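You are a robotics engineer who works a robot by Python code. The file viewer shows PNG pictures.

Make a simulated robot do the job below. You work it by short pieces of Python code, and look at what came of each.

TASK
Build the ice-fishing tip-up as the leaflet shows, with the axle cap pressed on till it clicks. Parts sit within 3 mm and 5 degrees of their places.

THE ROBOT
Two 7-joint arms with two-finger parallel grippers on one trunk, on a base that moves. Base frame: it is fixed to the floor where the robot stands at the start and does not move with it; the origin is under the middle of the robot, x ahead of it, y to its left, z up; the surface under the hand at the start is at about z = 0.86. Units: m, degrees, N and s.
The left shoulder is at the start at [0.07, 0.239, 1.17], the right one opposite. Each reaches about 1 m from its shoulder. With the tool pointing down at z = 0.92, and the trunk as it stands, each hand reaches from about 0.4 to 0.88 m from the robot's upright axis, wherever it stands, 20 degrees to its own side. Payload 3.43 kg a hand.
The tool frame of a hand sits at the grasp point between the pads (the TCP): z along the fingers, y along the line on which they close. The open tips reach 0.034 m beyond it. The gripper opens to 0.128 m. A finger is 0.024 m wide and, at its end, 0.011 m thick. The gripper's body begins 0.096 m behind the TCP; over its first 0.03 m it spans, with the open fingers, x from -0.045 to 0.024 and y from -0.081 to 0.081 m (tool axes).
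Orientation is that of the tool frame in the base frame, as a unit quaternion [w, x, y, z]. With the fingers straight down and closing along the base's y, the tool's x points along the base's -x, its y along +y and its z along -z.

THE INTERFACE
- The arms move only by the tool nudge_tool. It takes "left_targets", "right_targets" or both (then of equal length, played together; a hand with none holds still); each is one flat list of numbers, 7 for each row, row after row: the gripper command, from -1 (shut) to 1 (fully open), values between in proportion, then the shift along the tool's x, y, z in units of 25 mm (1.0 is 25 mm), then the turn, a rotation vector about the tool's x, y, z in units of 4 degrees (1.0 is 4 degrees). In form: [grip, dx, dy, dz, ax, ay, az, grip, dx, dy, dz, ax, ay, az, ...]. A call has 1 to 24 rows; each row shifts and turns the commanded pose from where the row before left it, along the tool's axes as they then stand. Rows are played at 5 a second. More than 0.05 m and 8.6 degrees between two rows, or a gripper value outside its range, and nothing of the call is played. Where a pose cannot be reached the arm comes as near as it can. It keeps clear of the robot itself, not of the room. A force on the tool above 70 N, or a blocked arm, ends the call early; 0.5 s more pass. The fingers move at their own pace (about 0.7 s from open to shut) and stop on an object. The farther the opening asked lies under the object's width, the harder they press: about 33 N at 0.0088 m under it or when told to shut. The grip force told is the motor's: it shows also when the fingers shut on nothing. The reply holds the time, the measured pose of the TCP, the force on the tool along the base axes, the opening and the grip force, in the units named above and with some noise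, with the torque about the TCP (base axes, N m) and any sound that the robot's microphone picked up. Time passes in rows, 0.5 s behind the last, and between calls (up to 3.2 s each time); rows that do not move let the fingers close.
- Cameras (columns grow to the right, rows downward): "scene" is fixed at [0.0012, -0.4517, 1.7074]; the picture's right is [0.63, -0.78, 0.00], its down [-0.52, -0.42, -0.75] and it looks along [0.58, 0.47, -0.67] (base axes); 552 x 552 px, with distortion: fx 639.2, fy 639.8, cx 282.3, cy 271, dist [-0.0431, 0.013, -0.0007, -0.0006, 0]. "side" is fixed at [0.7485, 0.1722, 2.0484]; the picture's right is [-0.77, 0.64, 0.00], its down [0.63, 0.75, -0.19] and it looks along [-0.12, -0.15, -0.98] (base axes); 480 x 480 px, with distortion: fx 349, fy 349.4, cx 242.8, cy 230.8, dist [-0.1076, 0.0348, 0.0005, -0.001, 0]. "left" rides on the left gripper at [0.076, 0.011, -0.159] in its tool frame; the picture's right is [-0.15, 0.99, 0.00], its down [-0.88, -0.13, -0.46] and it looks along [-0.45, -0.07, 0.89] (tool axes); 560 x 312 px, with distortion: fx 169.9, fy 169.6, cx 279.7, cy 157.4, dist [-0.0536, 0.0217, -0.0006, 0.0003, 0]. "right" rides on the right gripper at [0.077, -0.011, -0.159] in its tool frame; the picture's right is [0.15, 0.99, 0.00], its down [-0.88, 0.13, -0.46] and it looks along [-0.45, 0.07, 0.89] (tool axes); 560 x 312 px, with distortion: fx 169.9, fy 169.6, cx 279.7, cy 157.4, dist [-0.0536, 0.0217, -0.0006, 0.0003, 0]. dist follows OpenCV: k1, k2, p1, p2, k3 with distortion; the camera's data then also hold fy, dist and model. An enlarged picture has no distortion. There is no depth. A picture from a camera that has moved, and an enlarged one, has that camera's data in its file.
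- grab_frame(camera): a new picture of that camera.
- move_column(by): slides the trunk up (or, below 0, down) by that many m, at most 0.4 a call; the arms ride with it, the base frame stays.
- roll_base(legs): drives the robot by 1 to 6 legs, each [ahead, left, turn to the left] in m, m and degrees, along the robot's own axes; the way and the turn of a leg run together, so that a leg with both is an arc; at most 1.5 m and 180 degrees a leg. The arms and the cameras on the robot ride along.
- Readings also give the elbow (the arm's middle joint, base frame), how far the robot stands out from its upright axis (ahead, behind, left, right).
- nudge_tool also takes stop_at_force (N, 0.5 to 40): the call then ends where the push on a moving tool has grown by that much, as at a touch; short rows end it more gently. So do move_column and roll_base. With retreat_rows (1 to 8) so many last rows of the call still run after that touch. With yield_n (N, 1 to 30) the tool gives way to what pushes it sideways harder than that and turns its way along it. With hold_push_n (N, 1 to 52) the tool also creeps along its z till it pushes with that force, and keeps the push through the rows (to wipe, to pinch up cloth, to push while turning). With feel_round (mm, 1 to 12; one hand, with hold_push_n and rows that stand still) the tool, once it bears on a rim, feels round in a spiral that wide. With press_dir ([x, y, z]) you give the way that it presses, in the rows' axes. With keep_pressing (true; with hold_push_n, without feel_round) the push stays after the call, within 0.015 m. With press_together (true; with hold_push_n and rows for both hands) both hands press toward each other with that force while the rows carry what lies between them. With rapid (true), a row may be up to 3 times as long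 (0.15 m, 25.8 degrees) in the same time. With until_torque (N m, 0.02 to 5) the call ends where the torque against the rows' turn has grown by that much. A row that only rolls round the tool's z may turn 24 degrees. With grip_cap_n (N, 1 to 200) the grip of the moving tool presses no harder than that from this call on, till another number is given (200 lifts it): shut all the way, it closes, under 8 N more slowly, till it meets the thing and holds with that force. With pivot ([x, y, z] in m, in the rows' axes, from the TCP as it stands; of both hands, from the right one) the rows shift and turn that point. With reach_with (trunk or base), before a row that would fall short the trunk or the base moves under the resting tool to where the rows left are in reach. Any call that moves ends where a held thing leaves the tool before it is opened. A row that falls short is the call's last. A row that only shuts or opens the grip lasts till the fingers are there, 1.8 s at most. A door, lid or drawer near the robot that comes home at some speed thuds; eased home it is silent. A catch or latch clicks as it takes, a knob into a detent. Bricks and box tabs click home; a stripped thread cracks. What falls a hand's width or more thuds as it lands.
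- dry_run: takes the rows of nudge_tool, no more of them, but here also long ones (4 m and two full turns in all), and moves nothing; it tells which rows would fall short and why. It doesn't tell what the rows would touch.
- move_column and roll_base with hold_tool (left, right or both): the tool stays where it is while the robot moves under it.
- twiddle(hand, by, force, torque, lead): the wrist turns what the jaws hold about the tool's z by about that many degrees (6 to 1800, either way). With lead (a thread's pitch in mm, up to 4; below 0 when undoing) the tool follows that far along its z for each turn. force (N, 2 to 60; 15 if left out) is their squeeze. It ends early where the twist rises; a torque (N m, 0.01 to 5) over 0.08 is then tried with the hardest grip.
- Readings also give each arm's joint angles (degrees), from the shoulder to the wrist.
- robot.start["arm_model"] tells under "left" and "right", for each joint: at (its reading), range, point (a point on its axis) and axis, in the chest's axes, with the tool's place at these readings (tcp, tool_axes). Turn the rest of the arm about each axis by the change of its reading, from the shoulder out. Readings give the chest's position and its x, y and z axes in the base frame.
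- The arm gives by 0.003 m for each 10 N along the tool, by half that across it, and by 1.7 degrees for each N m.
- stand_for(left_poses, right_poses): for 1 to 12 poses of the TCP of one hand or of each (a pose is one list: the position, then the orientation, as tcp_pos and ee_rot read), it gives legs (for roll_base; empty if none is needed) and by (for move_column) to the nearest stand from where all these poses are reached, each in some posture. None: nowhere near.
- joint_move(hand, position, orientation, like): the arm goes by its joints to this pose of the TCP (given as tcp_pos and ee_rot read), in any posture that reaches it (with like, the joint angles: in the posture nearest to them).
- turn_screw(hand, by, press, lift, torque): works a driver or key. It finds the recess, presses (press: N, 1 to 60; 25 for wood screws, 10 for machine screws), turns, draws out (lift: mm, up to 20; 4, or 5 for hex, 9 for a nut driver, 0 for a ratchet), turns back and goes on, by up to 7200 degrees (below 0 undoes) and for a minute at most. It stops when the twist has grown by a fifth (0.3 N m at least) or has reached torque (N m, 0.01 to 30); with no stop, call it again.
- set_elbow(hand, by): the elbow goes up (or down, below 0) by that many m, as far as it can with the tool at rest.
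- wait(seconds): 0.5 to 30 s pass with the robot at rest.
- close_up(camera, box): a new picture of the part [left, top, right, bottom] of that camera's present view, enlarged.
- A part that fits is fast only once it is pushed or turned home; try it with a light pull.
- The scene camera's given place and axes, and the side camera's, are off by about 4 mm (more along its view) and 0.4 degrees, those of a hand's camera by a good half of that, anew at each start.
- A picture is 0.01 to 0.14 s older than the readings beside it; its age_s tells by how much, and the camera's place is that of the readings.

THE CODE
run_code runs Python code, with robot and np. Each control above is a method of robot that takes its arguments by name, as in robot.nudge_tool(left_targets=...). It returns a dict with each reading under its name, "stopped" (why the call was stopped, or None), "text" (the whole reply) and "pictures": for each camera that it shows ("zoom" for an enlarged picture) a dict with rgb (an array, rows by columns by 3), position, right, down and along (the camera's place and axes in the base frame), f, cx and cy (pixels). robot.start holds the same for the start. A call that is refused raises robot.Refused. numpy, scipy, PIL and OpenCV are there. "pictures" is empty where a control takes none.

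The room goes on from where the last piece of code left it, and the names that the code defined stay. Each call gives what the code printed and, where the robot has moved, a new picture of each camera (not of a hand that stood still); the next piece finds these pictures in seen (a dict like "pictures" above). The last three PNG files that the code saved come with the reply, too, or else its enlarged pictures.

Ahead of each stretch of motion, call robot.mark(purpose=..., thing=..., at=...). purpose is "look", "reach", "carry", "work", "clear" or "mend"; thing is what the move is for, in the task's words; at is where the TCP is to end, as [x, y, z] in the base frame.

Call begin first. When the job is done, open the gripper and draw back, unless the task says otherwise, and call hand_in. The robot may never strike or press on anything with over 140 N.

Request:
begin()

```text
The code runs in /workdir/runs/start0.
t: 0.0
left_tcp_pos: [0.611, 0.3392, 1.1438]
left_ee_rot: [-0.001, 0.0, 1.0, 0.0]
left_ft_force: [0.5, 0.2, 0.2]
left_torque: [-0.04, -0.01, -0.02]
left_width: 0.1281
left_grip_force: 0.1
left_joint angles: [100.2, 47.7, -71.8, 91.2, 98.0, -115.3, 46.4]
left_elbow: [0.3728, 0.5344, 1.2342]
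right_tcp_pos: [0.4733, -0.223, 1.1825]
right_ee_rot: [-0.001, 0.001, 1.0, 0.0]
right_ft_force: [0.5, -1.1, -0.5]
right_torque: [0.01, -0.02, 0.01]
right_width: 0.1278
right_grip_force: 0.0
right_joint angles: [104.2, 43.4, -65.5, 115.5, -63.9, 115.1, -99.7]
right_elbow: [0.3868, -0.5105, 1.2672]
trunk travel left (down, up): [-0.65, 0.29]
robot x, y, heading: [-0.0028, 0.0009, -0.0]
stands out: [0.67, 0.299, 0.618, 0.592]
chest position: [0.0042, 0.0013, 1.1693]
chest axes: [[1.0, 0.0, -0.0041], [0.0, 1.0, -0.0003], [0.0041, 0.0003, 1.0]]
at 0 s; pictures: scene, right, left, side
```

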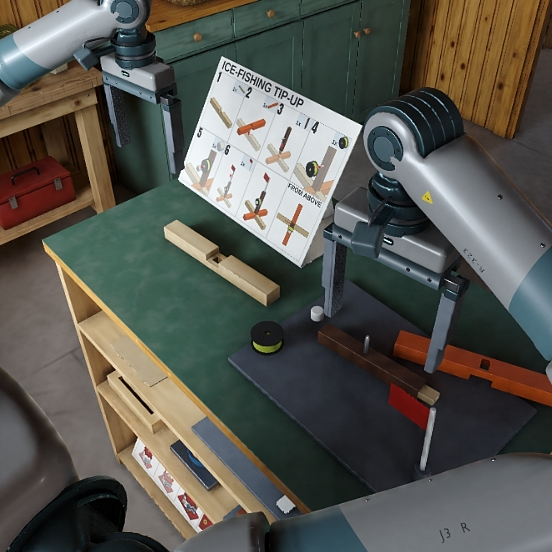

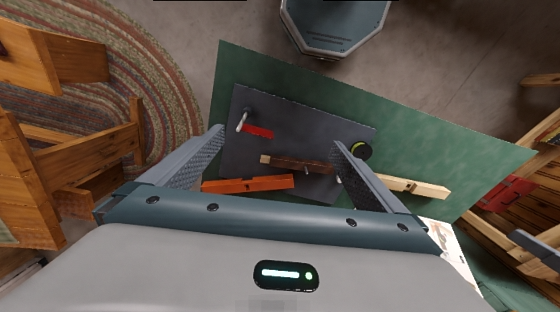

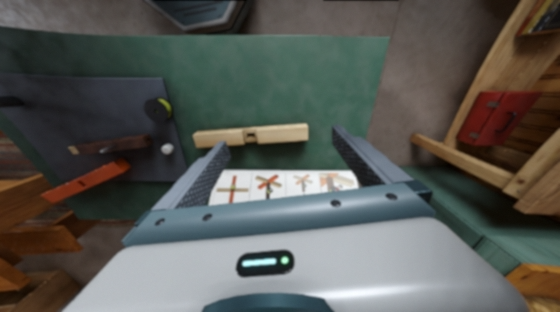

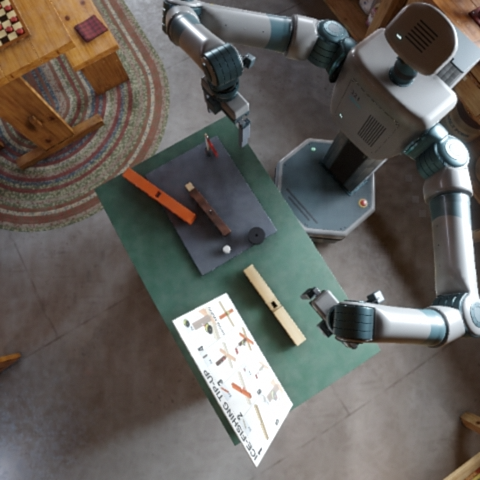

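```python
from PIL import Image
import cv2
def save(p,name,s=1):
    im=Image.fromarray(np.asarray(p['rgb']).astype(np.uint8))
    if s!=1: im=im.resize((int(im.width*s),int(im.height*s)),Image.LANCZOS)
    im.save(name)
r=robot.close_up(camera='scene',box=[170,50,370,270])
print(r['text']); print({k:(v if k!='rgb' else v.shape) for k,v in r['pictures']['zoom'].items()})
r=robot.close_up(camera='scene',box=[195,60,295,160])
r=robot.close_up(camera='scene',box=[265,90,365,190])
print(robot.start.keys())
print({k:(v if k!='rgb' else v.shape) for k,v in robot.start['pictures']['scene'].items()})
```

```text
2.50 times; it has an f, cx and cy of its own
{'position': array([ 1.2000e-03, -4.5170e-01,  1.7074e+00]), 'right': array([ 0.6292, -0.7772,  0.    ]), 'down': array([-0.5179, -0.4193, -0.7457]), 'along': array([ 0.5796,  0.4692, -0.6663]), 'f': 1597.0, 'cx': 306.7, 'cy': 554.4, 'age_s': 0.111, 'rgb': (552, 552, 3)}
dict_keys(['stopped', 'text', 't', 'left_tcp_pos', 'left_ee_rot', 'left_ft_force', 'left_torque', 'left_width', 'left_grip_force', 'left_joint angles', 'left_elbow', 'right_tcp_pos', 'right_ee_rot', 'right_ft_force', 'right_torque', 'right_width', 'right_grip_force', 'right_joint angles', 'right_elbow', 'trunk travel left (down, up)', 'robot x, y, heading', 'stands out', 'chest position', 'chest axes', 'pictures', 'arm_model'])
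{'position': array([ 1.2000e-03, -4.5170e-01,  1.7074e+00]), 'right': array([ 0.6292, -0.7772,  0.    ]), 'down': array([-0.5179, -0.4193, -0.7457]), 'along': array([ 0.5796,  0.4692, -0.6663]), 'f': 639.2, 'cx': 282.3, 'cy': 271.0, 'fy': 639.8, 'dist': array([-0.0431,  0.013 , -0.0007, -0.0006,  0.    ]), 'model': 'radial', 'age_s': 0.111, 'rgb': (552, 552, 3)}
at 0 s; pictures: 002_zoom.png, 003_zoom.png, 004_zoom.png
```

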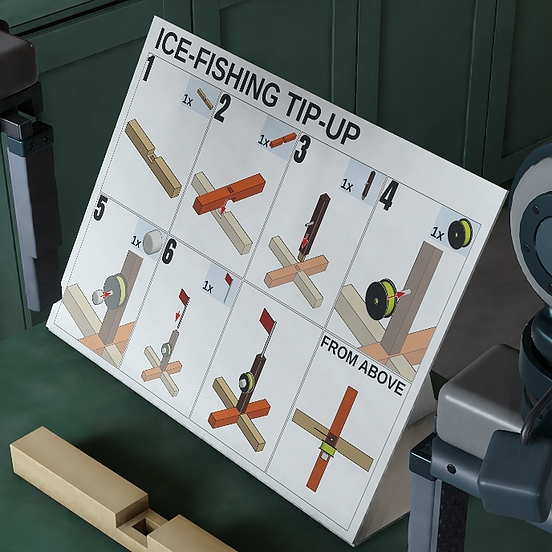

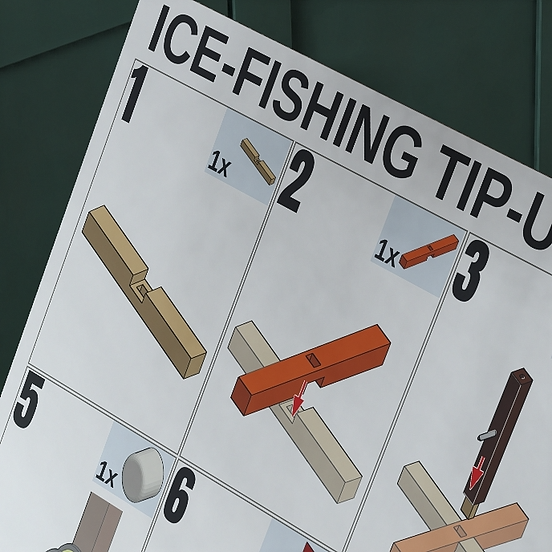

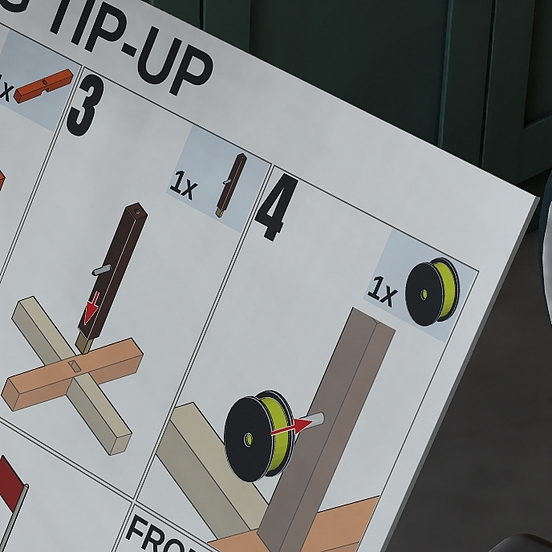

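```python
r=robot.close_up(camera='scene',box=[178,120,270,212])
r=robot.close_up(camera='scene',box=[225,150,315,240])
r=robot.close_up(camera='scene',box=[255,170,345,260])
```

```text
at 0 s; pictures: 005_zoom.png, 006_zoom.png, 007_zoom.png
```

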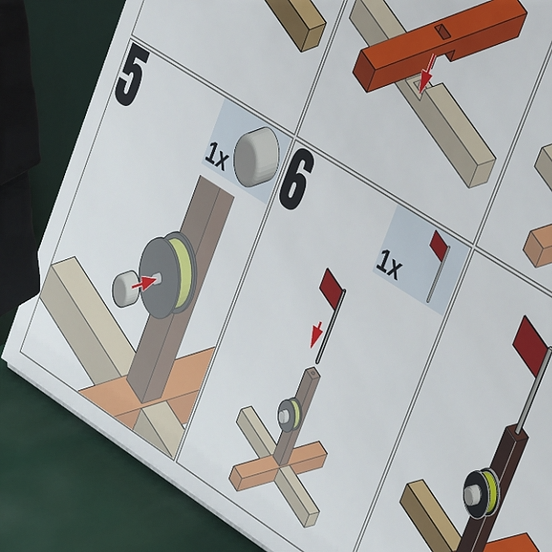

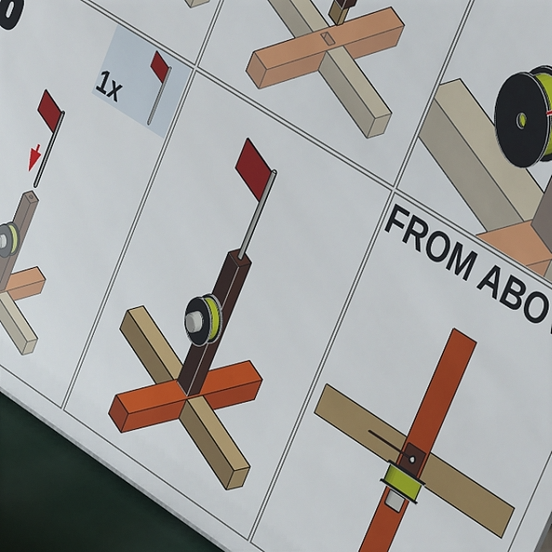

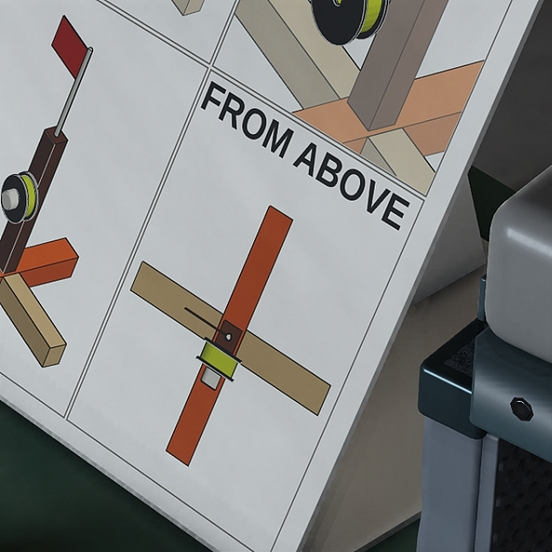

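```python
Z={}
Z['sc_bar']=robot.close_up(camera='scene',box=[155,195,295,335])['pictures']['zoom']
Z['sc_mid']=robot.close_up(camera='scene',box=[240,280,380,420])['pictures']['zoom']
Z['sc_right']=robot.close_up(camera='scene',box=[370,315,552,497])['pictures']['zoom']
```

```text
at 0 s; pictures: 008_zoom.png, 009_zoom.png, 010_zoom.png
```

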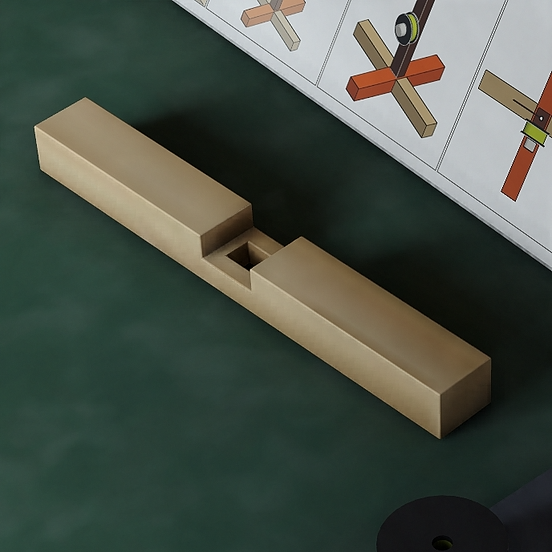

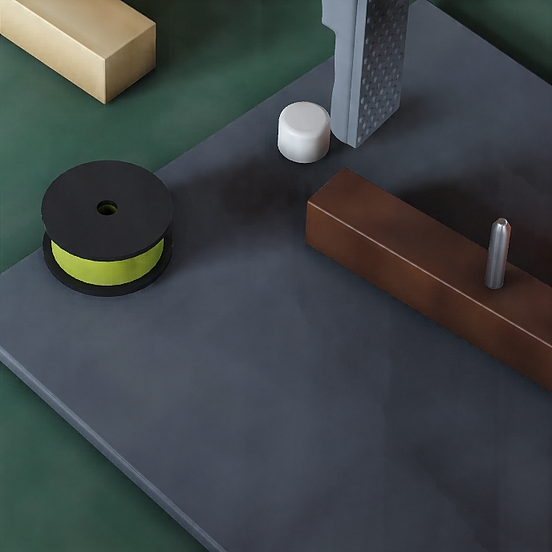

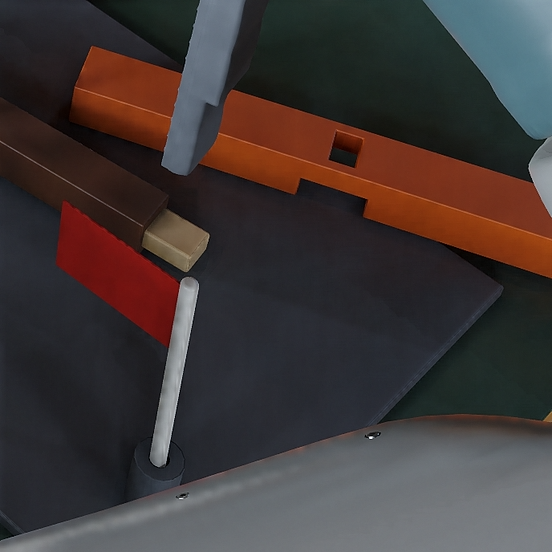

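```python
Z['sd_bar']=robot.close_up(camera='side',box=[225,255,325,355])['pictures']['zoom']
Z['sd_mid']=robot.close_up(camera='side',box=[175,170,275,270])['pictures']['zoom']
Z['sd_or']=robot.close_up(camera='side',box=[115,125,225,235])['pictures']['zoom']
```

```text
at 0 s; pictures: 011_zoom.png, 012_zoom.png, 013_zoom.png
```

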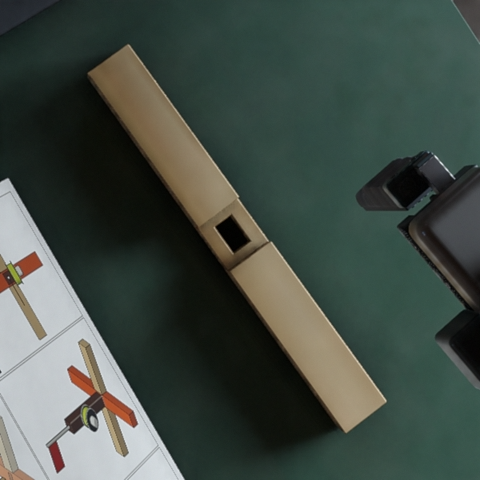

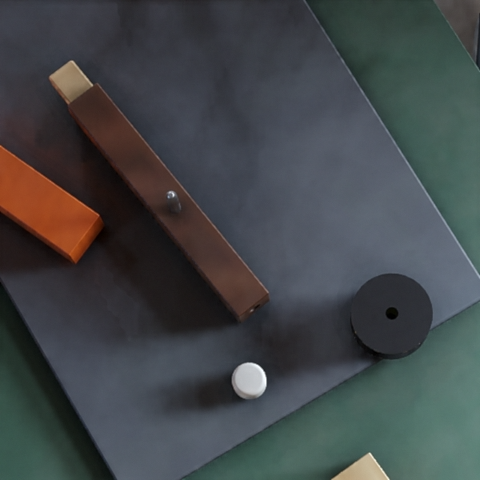

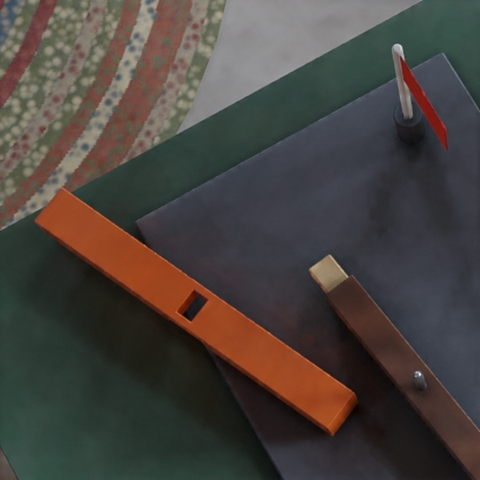

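```python
Z['r1']=robot.close_up(camera='right',box=[195,95,305,205])['pictures']['zoom']
Z['r2']=robot.close_up(camera='right',box=[285,115,385,215])['pictures']['zoom']
Z['l1']=robot.close_up(camera='left',box=[185,75,315,205])['pictures']['zoom']
for k in Z: print(k,{a:(v if a!='rgb' else v.shape) for a,v in Z[k].items()})
```

```text
sc_bar {'position': array([ 1.2000e-03, -4.5170e-01,  1.7074e+00]), 'right': array([ 0.6292, -0.7772,  0.    ]), 'down': array([-0.5179, -0.4193, -0.7457]), 'along': array([ 0.5796,  0.4692, -0.6663]), 'f': 2516.1, 'cx': 501.8, 'cy': 299.4, 'age_s': 0.111, 'rgb': (552, 552, 3)}
sc_mid {'position': array([ 1.2000e-03, -4.5170e-01,  1.7074e+00]), 'right': array([ 0.6292, -0.7772,  0.    ]), 'down': array([-0.5179, -0.4193, -0.7457]), 'along': array([ 0.5796,  0.4692, -0.6663]), 'f': 2511.6, 'cx': 166.5, 'cy': -35.4, 'age_s': 0.111, 'rgb': (552, 552, 3)}
sc_right {'position': array([ 1.2000e-03, -4.5170e-01,  1.7074e+00]), 'right': array([ 0.6292, -0.7772,  0.    ]), 'down': array([-0.5179, -0.4193, -0.7457]), 'along': array([ 0.5796,  0.4692, -0.6663]), 'f': 1900.6, 'cx': -261.2, 'cy': -129.9, 'age_s': 0.111, 'rgb': (552, 552, 3)}
sd_bar {'position': array([0.7485, 0.1722, 2.0484]), 'right': array([-0.7681,  0.6403,  0.    ]), 'down': array([ 0.6285,  0.7539, -0.1915]), 'along': array([-0.1226, -0.1471, -0.9815]), 'f': 1637.9, 'cx': 85.3, 'cy': -113.6, 'age_s': 0.122, 'rgb': (480, 480, 3)}
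sd_mid {'position': array([0.7485, 0.1722, 2.0484]), 'right': array([-0.7681,  0.6403,  0.    ]), 'down': array([ 0.6285,  0.7539, -0.1915]), 'along': array([-0.1226, -0.1471, -0.9815]), 'f': 1665.8, 'cx': 325.7, 'cy': 292.1, 'age_s': 0.122, 'rgb': (480, 480, 3)}
sd_or {'position': array([0.7485, 0.1722, 2.0484]), 'right': array([-0.7681,  0.6403,  0.    ]), 'down': array([ 0.6285,  0.7539, -0.1915]), 'along': array([-0.1226, -0.1471, -0.9815]), 'f': 1483.4, 'cx': 555.5, 'cy': 460.9, 'age_s': 0.122, 'rgb': (480, 480, 3)}
r1 {'position': array([ 0.3959, -0.2343,  1.3424]), 'right': array([-1.466e-01,  9.892e-01,  5.000e-04]), 'down': array([0.8815, 0.1304, 0.4538]), 'along': array([ 0.4488,  0.067 , -0.8911]), 'f': 472.7, 'cx': 364.5, 'cy': 176.8, 'age_s': 0.109, 'rgb': (312, 560, 3)}
r2 {'position': array([ 0.3959, -0.2343,  1.3424]), 'right': array([-1.466e-01,  9.892e-01,  5.000e-04]), 'down': array([0.8815, 0.1304, 0.4538]), 'along': array([ 0.4488,  0.067 , -0.8911]), 'f': 517.8, 'cx': 107.8, 'cy': 131.8, 'age_s': 0.109, 'rgb': (312, 560, 3)}
l1 {'position': array([0.5359, 0.3492, 1.3025]), 'right': array([ 0.1454,  0.9893, -0.0016]), 'down': array([ 0.8819, -0.1288,  0.4536]), 'along': array([ 0.4486, -0.0673, -0.8912]), 'f': 397.9, 'cx': 351.6, 'cy': 197.7, 'age_s': 0.101, 'rgb': (312, 560, 3)}
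at 0 s; pictures: 014_zoom.png, 015_zoom.png, 016_zoom.png
```

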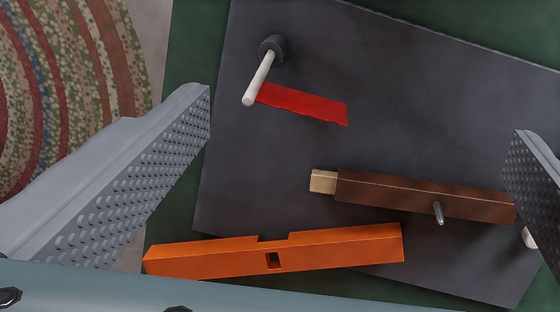

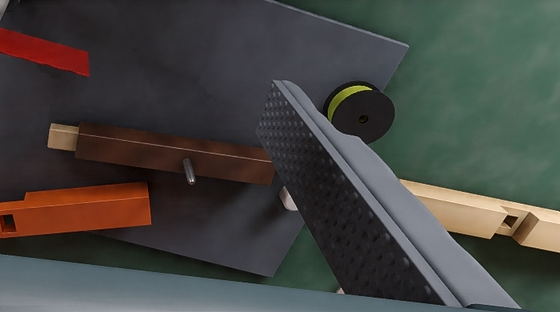

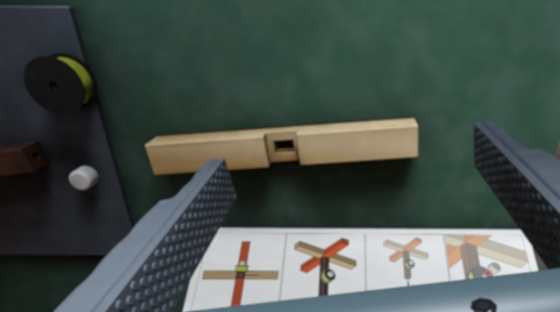

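```python
np.set_printoptions(precision=4,suppress=True,linewidth=160)
def Kd(p):
    K=np.array([[p['f'],0,p['cx']],[0,p.get('fy',p['f']),p['cy']],[0,0,1.]])
    d=np.array(p.get('dist',np.zeros(5)),float)
    return K,d
def Rc(p):
    M=np.array([p['right'],p['down'],p['along']],float)
    u,s,vt=np.linalg.svd(M); return u@vt
def ray(p,uv):
    K,d=Kd(p)
    xy=cv2.undistortPoints(np.array([[uv]],float),K,d).ravel()
    v=Rc(p).T@np.array([xy[0],xy[1],1.]); return np.array(p['position'],float),v/np.linalg.norm(v)
def proj(p,P):
    K,d=Kd(p); P=np.atleast_2d(np.array(P,float))
    Q=(P-np.array(p['position']))@Rc(p).T
    return cv2.projectPoints(Q,np.zeros(3),np.zeros(3),K,d)[0].reshape(-1,2)
def onz(p,uv,z):
    o,v=ray(p,uv); return o+v*(z-o[2])/v[2]
def tri(*obs):
    A=np.zeros((3,3));b=np.zeros(3);rs=[]
    for p,uv in obs:
        o,v=ray(p,uv);M=np.eye(3)-np.outer(v,v);A+=M;b+=M@o;rs.append((o,M))
    X=np.linalg.solve(A,b)
    return X,np.array([np.linalg.norm(M@(X-o))*1000 for o,M in rs])
T=lambda n,*o: print(n,*tri(*o))
T('bar top +y near',(Z['sc_bar'],(34,127)),(Z['sd_bar'],(386,401)))
T('bar top +y far',(Z['sc_bar'],(85,97)),(Z['sd_bar'],(346,433)))
T('bar top -y near',(Z['sc_bar'],(441,394)),(Z['sd_bar'],(129,44)))
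T('bar top -y far',(Z['sc_bar'],(491,358)),(Z['sd_bar'],(88,73)))
T('notch +y near',(Z['sc_bar'],(201,235)),(Z['sd_bar'],(271,241)))
T('notch +y far',(Z['sc_bar'],(252,204)),(Z['sd_bar'],(230,271)))
T('notch -y near',(Z['sc_bar'],(251,269)),(Z['sd_bar'],(238,198)))
T('notch -y far',(Z['sc_bar'],(301,236)),(Z['sd_bar'],(198,228)))
T('spool',(Z['sc_mid'],(107,207)),(Z['sd_mid'],(391.5,313)))
T('cap',(Z['sc_mid'],(304,117)),(Z['sd_mid'],(249,379)))
T('axle tip',(Z['sc_mid'],(502,221)),(Z['sd_mid'],(171,194)))
T('post top near',(Z['sc_mid'],(307,202)),(Z['sd_mid'],(269,293)))
T('post top far',(Z['sc_mid'],(345,168)),(Z['sd_mid'],(238,316)))
T('post sh near',(Z['sc_right'],(144,227)),(Z['sd_mid'],(98,83)))
T('post sh far',(Z['sc_right'],(169,194)),(Z['sd_mid'],(67,105)))
T('flag top',(Z['sc_right'],(189,283)),(Z['sd_or'],(397,48)),(Z['r1'],(247,101)))
T('flag base',(Z['sc_right'],(158,462)),(Z['sd_or'],(408,117)),(Z['r1'],(271,54)))
T('flag corner',(Z['sc_right'],(63,201)),(Z['r1'],(347,126)))
T('or +y near',(Z['sc_right'],(75,88)),(Z['sd_or'],(355,392)))
T('or +y far',(Z['sc_right'],(92,46)),(Z['sd_or'],(329,428)))
T('or hole',(Z['sc_right'],(346,149)),(Z['sd_or'],(192,305)),(Z['r1'],(273,261)))
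T('mat corner',(Z['sc_right'],(502,287)),(Z['sd_or'],(135,220)))
```

```text
bar top +y near [0.6718 0.4072 0.8816] [3.7691 3.7691]
bar top +y far [0.7069 0.4051 0.882 ] [3.4995 3.4995]
bar top -y near [0.6504 0.1073 0.8824] [2.7317 2.7317]
bar top -y far [0.6856 0.1048 0.8816] [3.2977 3.2977]
notch +y near [0.6625 0.2756 0.8828] [3.0983 3.0983]
notch +y far [0.6975 0.273  0.882 ] [3.3147 3.3147]
notch -y near [0.6606 0.2389 0.8813] [3.3736 3.3736]
notch -y far [0.6954 0.2368 0.8812] [3.5261 3.5261]
spool [0.5751 0.0423 0.8874] [3.4659 3.4659]
cap [0.6821 0.013  0.8787] [3.4689 3.4689]
axle tip [ 0.6448 -0.1152  0.9278] [3.0344 3.0344]
post top near [ 0.6329 -0.0245  0.8877] [3.1813 3.1813]
post top far [ 0.6602 -0.0256  0.8879] [3.3131 3.3131]
post sh near [ 0.6301 -0.2249  0.8872] [2.5103 2.5103]
post sh far [ 0.6575 -0.2251  0.8888] [3.1697 3.1697]
flag top [ 0.5091 -0.296   1.0265] [4.0853 2.1221 3.7273]
flag base [ 0.5087 -0.3037  0.8904] [4.1463 2.6173 3.6815]
flag corner [ 0.5162 -0.2268  1.0232] [2.5831 2.5831]
or +y near [ 0.6898 -0.1454  0.8901] [2.7991 2.7991]
or +y far [ 0.7242 -0.1357  0.89  ] [2.609 2.609]
or hole [ 0.7464 -0.2877  0.8917] [5.0555 1.9425 3.3082]
mat corner [ 0.738  -0.3881  0.8602] [3.7805 3.7805]
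at 0 s; pictures: none, as the robot has not moved
```

```python
S=robot.start['pictures']
T('leaf bl',(S['scene'],(178,179)),(S['side'],(293,405)))
T('leaf br',(S['scene'],(301,267)),(S['side'],(227,293)))
T('leaf tl',(S['scene'],(222,56)),(S['side'],(256,466)))
T('leaf tr',(S['scene'],(361,124)),(S['side'],(173,319)))
for n,uv in [('table near-left',(42,240)),]:
    print(n,onz(S['scene'],uv,0.85))
for n,uv in [('table far-right',(96,190)),('near right',(228,115)),('near left',(380,350))]:
    print(n,onz(S['side'],uv,0.85))
for n,uv in [('mat',(146,175)),('mat',(216,137)),('mat',(276,231)),('mat',(203,275))]:
    print(n,onz(S['side'],uv,0.86))
T('bar bottom',(Z['sc_bar'],(442,439)),(Z['l1'],(155,137)))
Z['sd_leaf']=robot.close_up(camera='side',box=[160,280,320,440])['pictures']['zoom']
Z['sc_above']=robot.close_up(camera='scene',box=[270,195,320,250])['pictures']['zoom']
Z['sd_above']=robot.close_up(camera='side',box=[195,290,245,340])['pictures']['zoom']
print(robot.start['arm_model'])
```

```text
leaf bl [0.8408 0.5432 0.8579] [3.2519 3.2519]
leaf br [0.7761 0.1249 0.8559] [1.8088 1.8088]
leaf tl [0.987  0.515  1.1199] [3.0175 3.0175]
leaf tr [0.9192 0.0996 1.1247] [3.5249 3.5249]
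table near-left [0.5006 0.6142 0.85  ]
table far-right [ 0.9132 -0.4671  0.85  ]
near right [ 0.3557 -0.3863  0.85  ]
near left [0.505  0.6028 0.85  ]
mat [ 0.7374 -0.3882  0.86  ]
mat [ 0.4502 -0.3401  0.86  ]
mat [0.5119 0.0685 0.86  ]
mat [0.8016 0.0249 0.86  ]
bar bottom [0.6451 0.1037 0.8608] [2.4398 2.4398]
{'left': {'at': [100.15, 47.68, -71.83, 91.16, 97.99, -115.26, 46.42], 'range': [[-66.0, 170.0], [-23.0, 147.0], [-147.0, 147.0], [2.0, 144.0], [-164.0, 164.0], [-115.0, 115.0], [-172.0, 172.0]], 'point': [[0.0652, 0.163, 0.0007], [0.0652, 0.2391, 0.0007], [0.1504, 0.3341, 0.0163], [0.3697, 0.5349, 0.0669], [0.4586, 0.4881, 0.1176], [0.6008, 0.3383, 0.2161], [0.6012, 0.3383, 0.1611]], 'axis': [[0.0, -1.0, -0.0003], [-0.1803, -0.0003, 0.9836], [-0.6623, -0.7393, -0.1216], [0.3981, -0.2097, -0.8931], [-0.6213, 0.6547, -0.4306], [-0.7238, -0.69, -0.0049], [-0.0066, -0.0002, 1.0]], 'slides': [False, False, False, False, False, False, False], 'tcp': [0.6024, 0.3383, -0.0198], 'tool_axes': [[-1.0, -0.0009, -0.0066], [-0.0009, 1.0, 0.0002], [0.0066, 0.0002, -1.0]]}, 'right': {'at': [104.24, 43.4, -65.48, 115.53, -63.9, 115.1, -99.69], 'range': [[-66.0, 170.0], [-23.0, 147.0], [-147.0, 147.0], [2.0, 144.0], [-164.0, 164.0], [-115.0, 115.0], [-172.0, 172.0]], 'point': [[0.0652, -0.1636, 0.0006], [0.0652, -0.2398, 0.0006], [0.1556, -0.3281, 0.0239], [0.383, -0.5126, 0.0965], [0.4269, -0.4274, 0.1555], [0.4611, -0.2231, 0.2529], [0.4614, -0.2231, 0.1979]], 'axis': [[0.0, -1.0, -0.0003], [0.2499, 0.0003, -0.9683], [0.7035, -0.6871, 0.1814], [-0.5035, -0.3018, 0.8096], [0.1494, 0.8925, 0.4256], [-0.9857, 0.1683, -0.0069], [0.0071, 0.0003, -1.0]], 'slides': [False, False, False, False, False, False, False], 'tcp': [0.4627, -0.223, 0.0169], 'tool_axes': [[-1.0, -0.0001, -0.0071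], [-0.0001, 1.0, 0.0003], [0.0071, 0.0003, -1.0]]}}
at 0 s; pictures: 017_zoom.png, 018_zoom.png, 019_zoom.png
```

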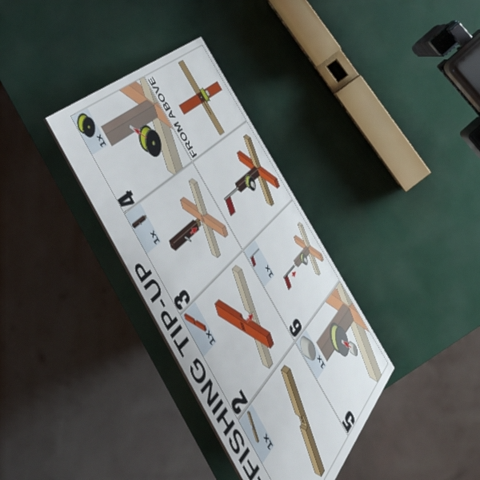

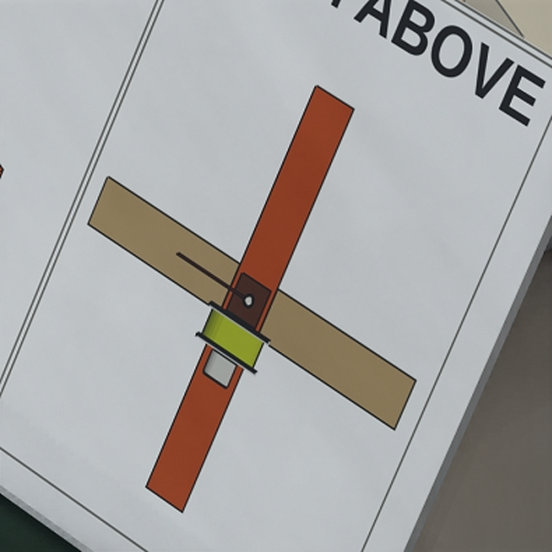

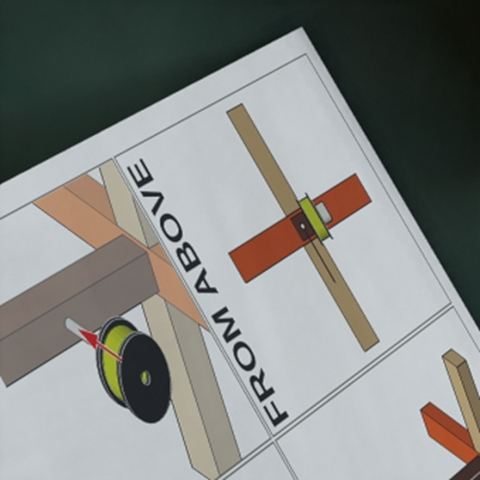

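```python
import time
print({k:robot.start[k] for k in ['left_tcp_pos','left_ee_rot','right_tcp_pos','right_ee_rot']})
from scipy.spatial.transform import Rotation as Rot, Slerp
from scipy.optimize import least_squares
from scipy.ndimage import map_coordinates, gaussian_filter
IM={}
def zoom(name,cam,P=None,uv=None,mag=6,base=None):
    base=base or cur[cam]
    if uv is None: uv=proj(base,P)[0]
    H,W=base['rgb'].shape[:2]
    w,h=W/mag,H/mag
    l=float(np.clip(uv[0]-w/2,0,W-w)); t=float(np.clip(uv[1]-h/2,0,H-h))
    p=robot.close_up(camera=cam,box=[l,t,l+w,t+h])['pictures']['zoom']
    p=dict(p); p['cam']=cam; IM[name]=p; return p
cur=dict(robot.start['pictures'])
for k in Z:
    Z[k]=dict(Z[k]); Z[k]['cam']={'sc':'scene','sd':'side','r1':'right','r2':'right','l1':'left'}[k[:2]]
zoom('s0_l_bar','left',[0.679,0.256,0.88],mag=4)
zoom('s0_l_small','left',[0.63,0.0,0.88],mag=5)
zoom('s0_l_or','left',[0.70,-0.2,0.88],mag=4)
zoom('s0_r_bar','right',[0.679,0.256,0.88],mag=6)
zoom('s0_r_or','right',[0.746,-0.288,0.88],mag=5)
zoom('s0_r_post','right',[0.645,-0.14,0.88],mag=6)
zoom('s0_r_spool','right',[0.575,0.04,0.88],mag=6)
zoom('s0_sc_tenon','scene',[0.645,-0.235,0.88],mag=6)
zoom('s0_sc_post','scene',[0.645,-0.07,0.89],mag=6)
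zoom('s0_sc_notch','scene',[0.679,0.256,0.88],mag=6)
zoom('s0_sc_ornotch','scene',[0.746,-0.288,0.88],mag=6)
zoom('s0_r_flag','right',[0.51,-0.28,0.97],mag=5)
zoom('s0_sc_flag','scene',[0.51,-0.28,0.96],mag=5)
zoom('s0_sd_flag','side',[0.51,-0.28,0.96],mag=6)
def mosaic(names,fn,cols=2):
    ims=[IM[n]['rgb'] if isinstance(n,str) else n for n in names]
    H=max(i.shape[0] for i in ims);W=max(i.shape[1] for i in ims)
    rows=(len(ims)+cols-1)//cols
    M=np.zeros((rows*H,cols*W,3),np.uint8)
    for k,i in enumerate(ims):
        M[k//cols*H:k//cols*H+i.shape[0],k%cols*W:k%cols*W+i.shape[1]]=i
    Image.fromarray(M).save(fn)
mosaic(['s0_l_bar','s0_l_small','s0_l_or','s0_r_bar','s0_r_or','s0_r_post'],'a.png')
mosaic(['s0_sc_tenon','s0_sc_post','s0_sc_notch','s0_sc_ornotch'],'b.png')
mosaic(['s0_sc_flag','s0_sd_flag','s0_r_flag','s0_r_spool'],'c.png')
```

```text
{'left_tcp_pos': [0.611, 0.3392, 1.1438], 'left_ee_rot': [-0.001, 0.0, 1.0, 0.0], 'right_tcp_pos': [0.4733, -0.223, 1.1825], 'right_ee_rot': [-0.001, 0.001, 1.0, 0.0]}
at 0 s; pictures: a.png, b.png, c.png
```

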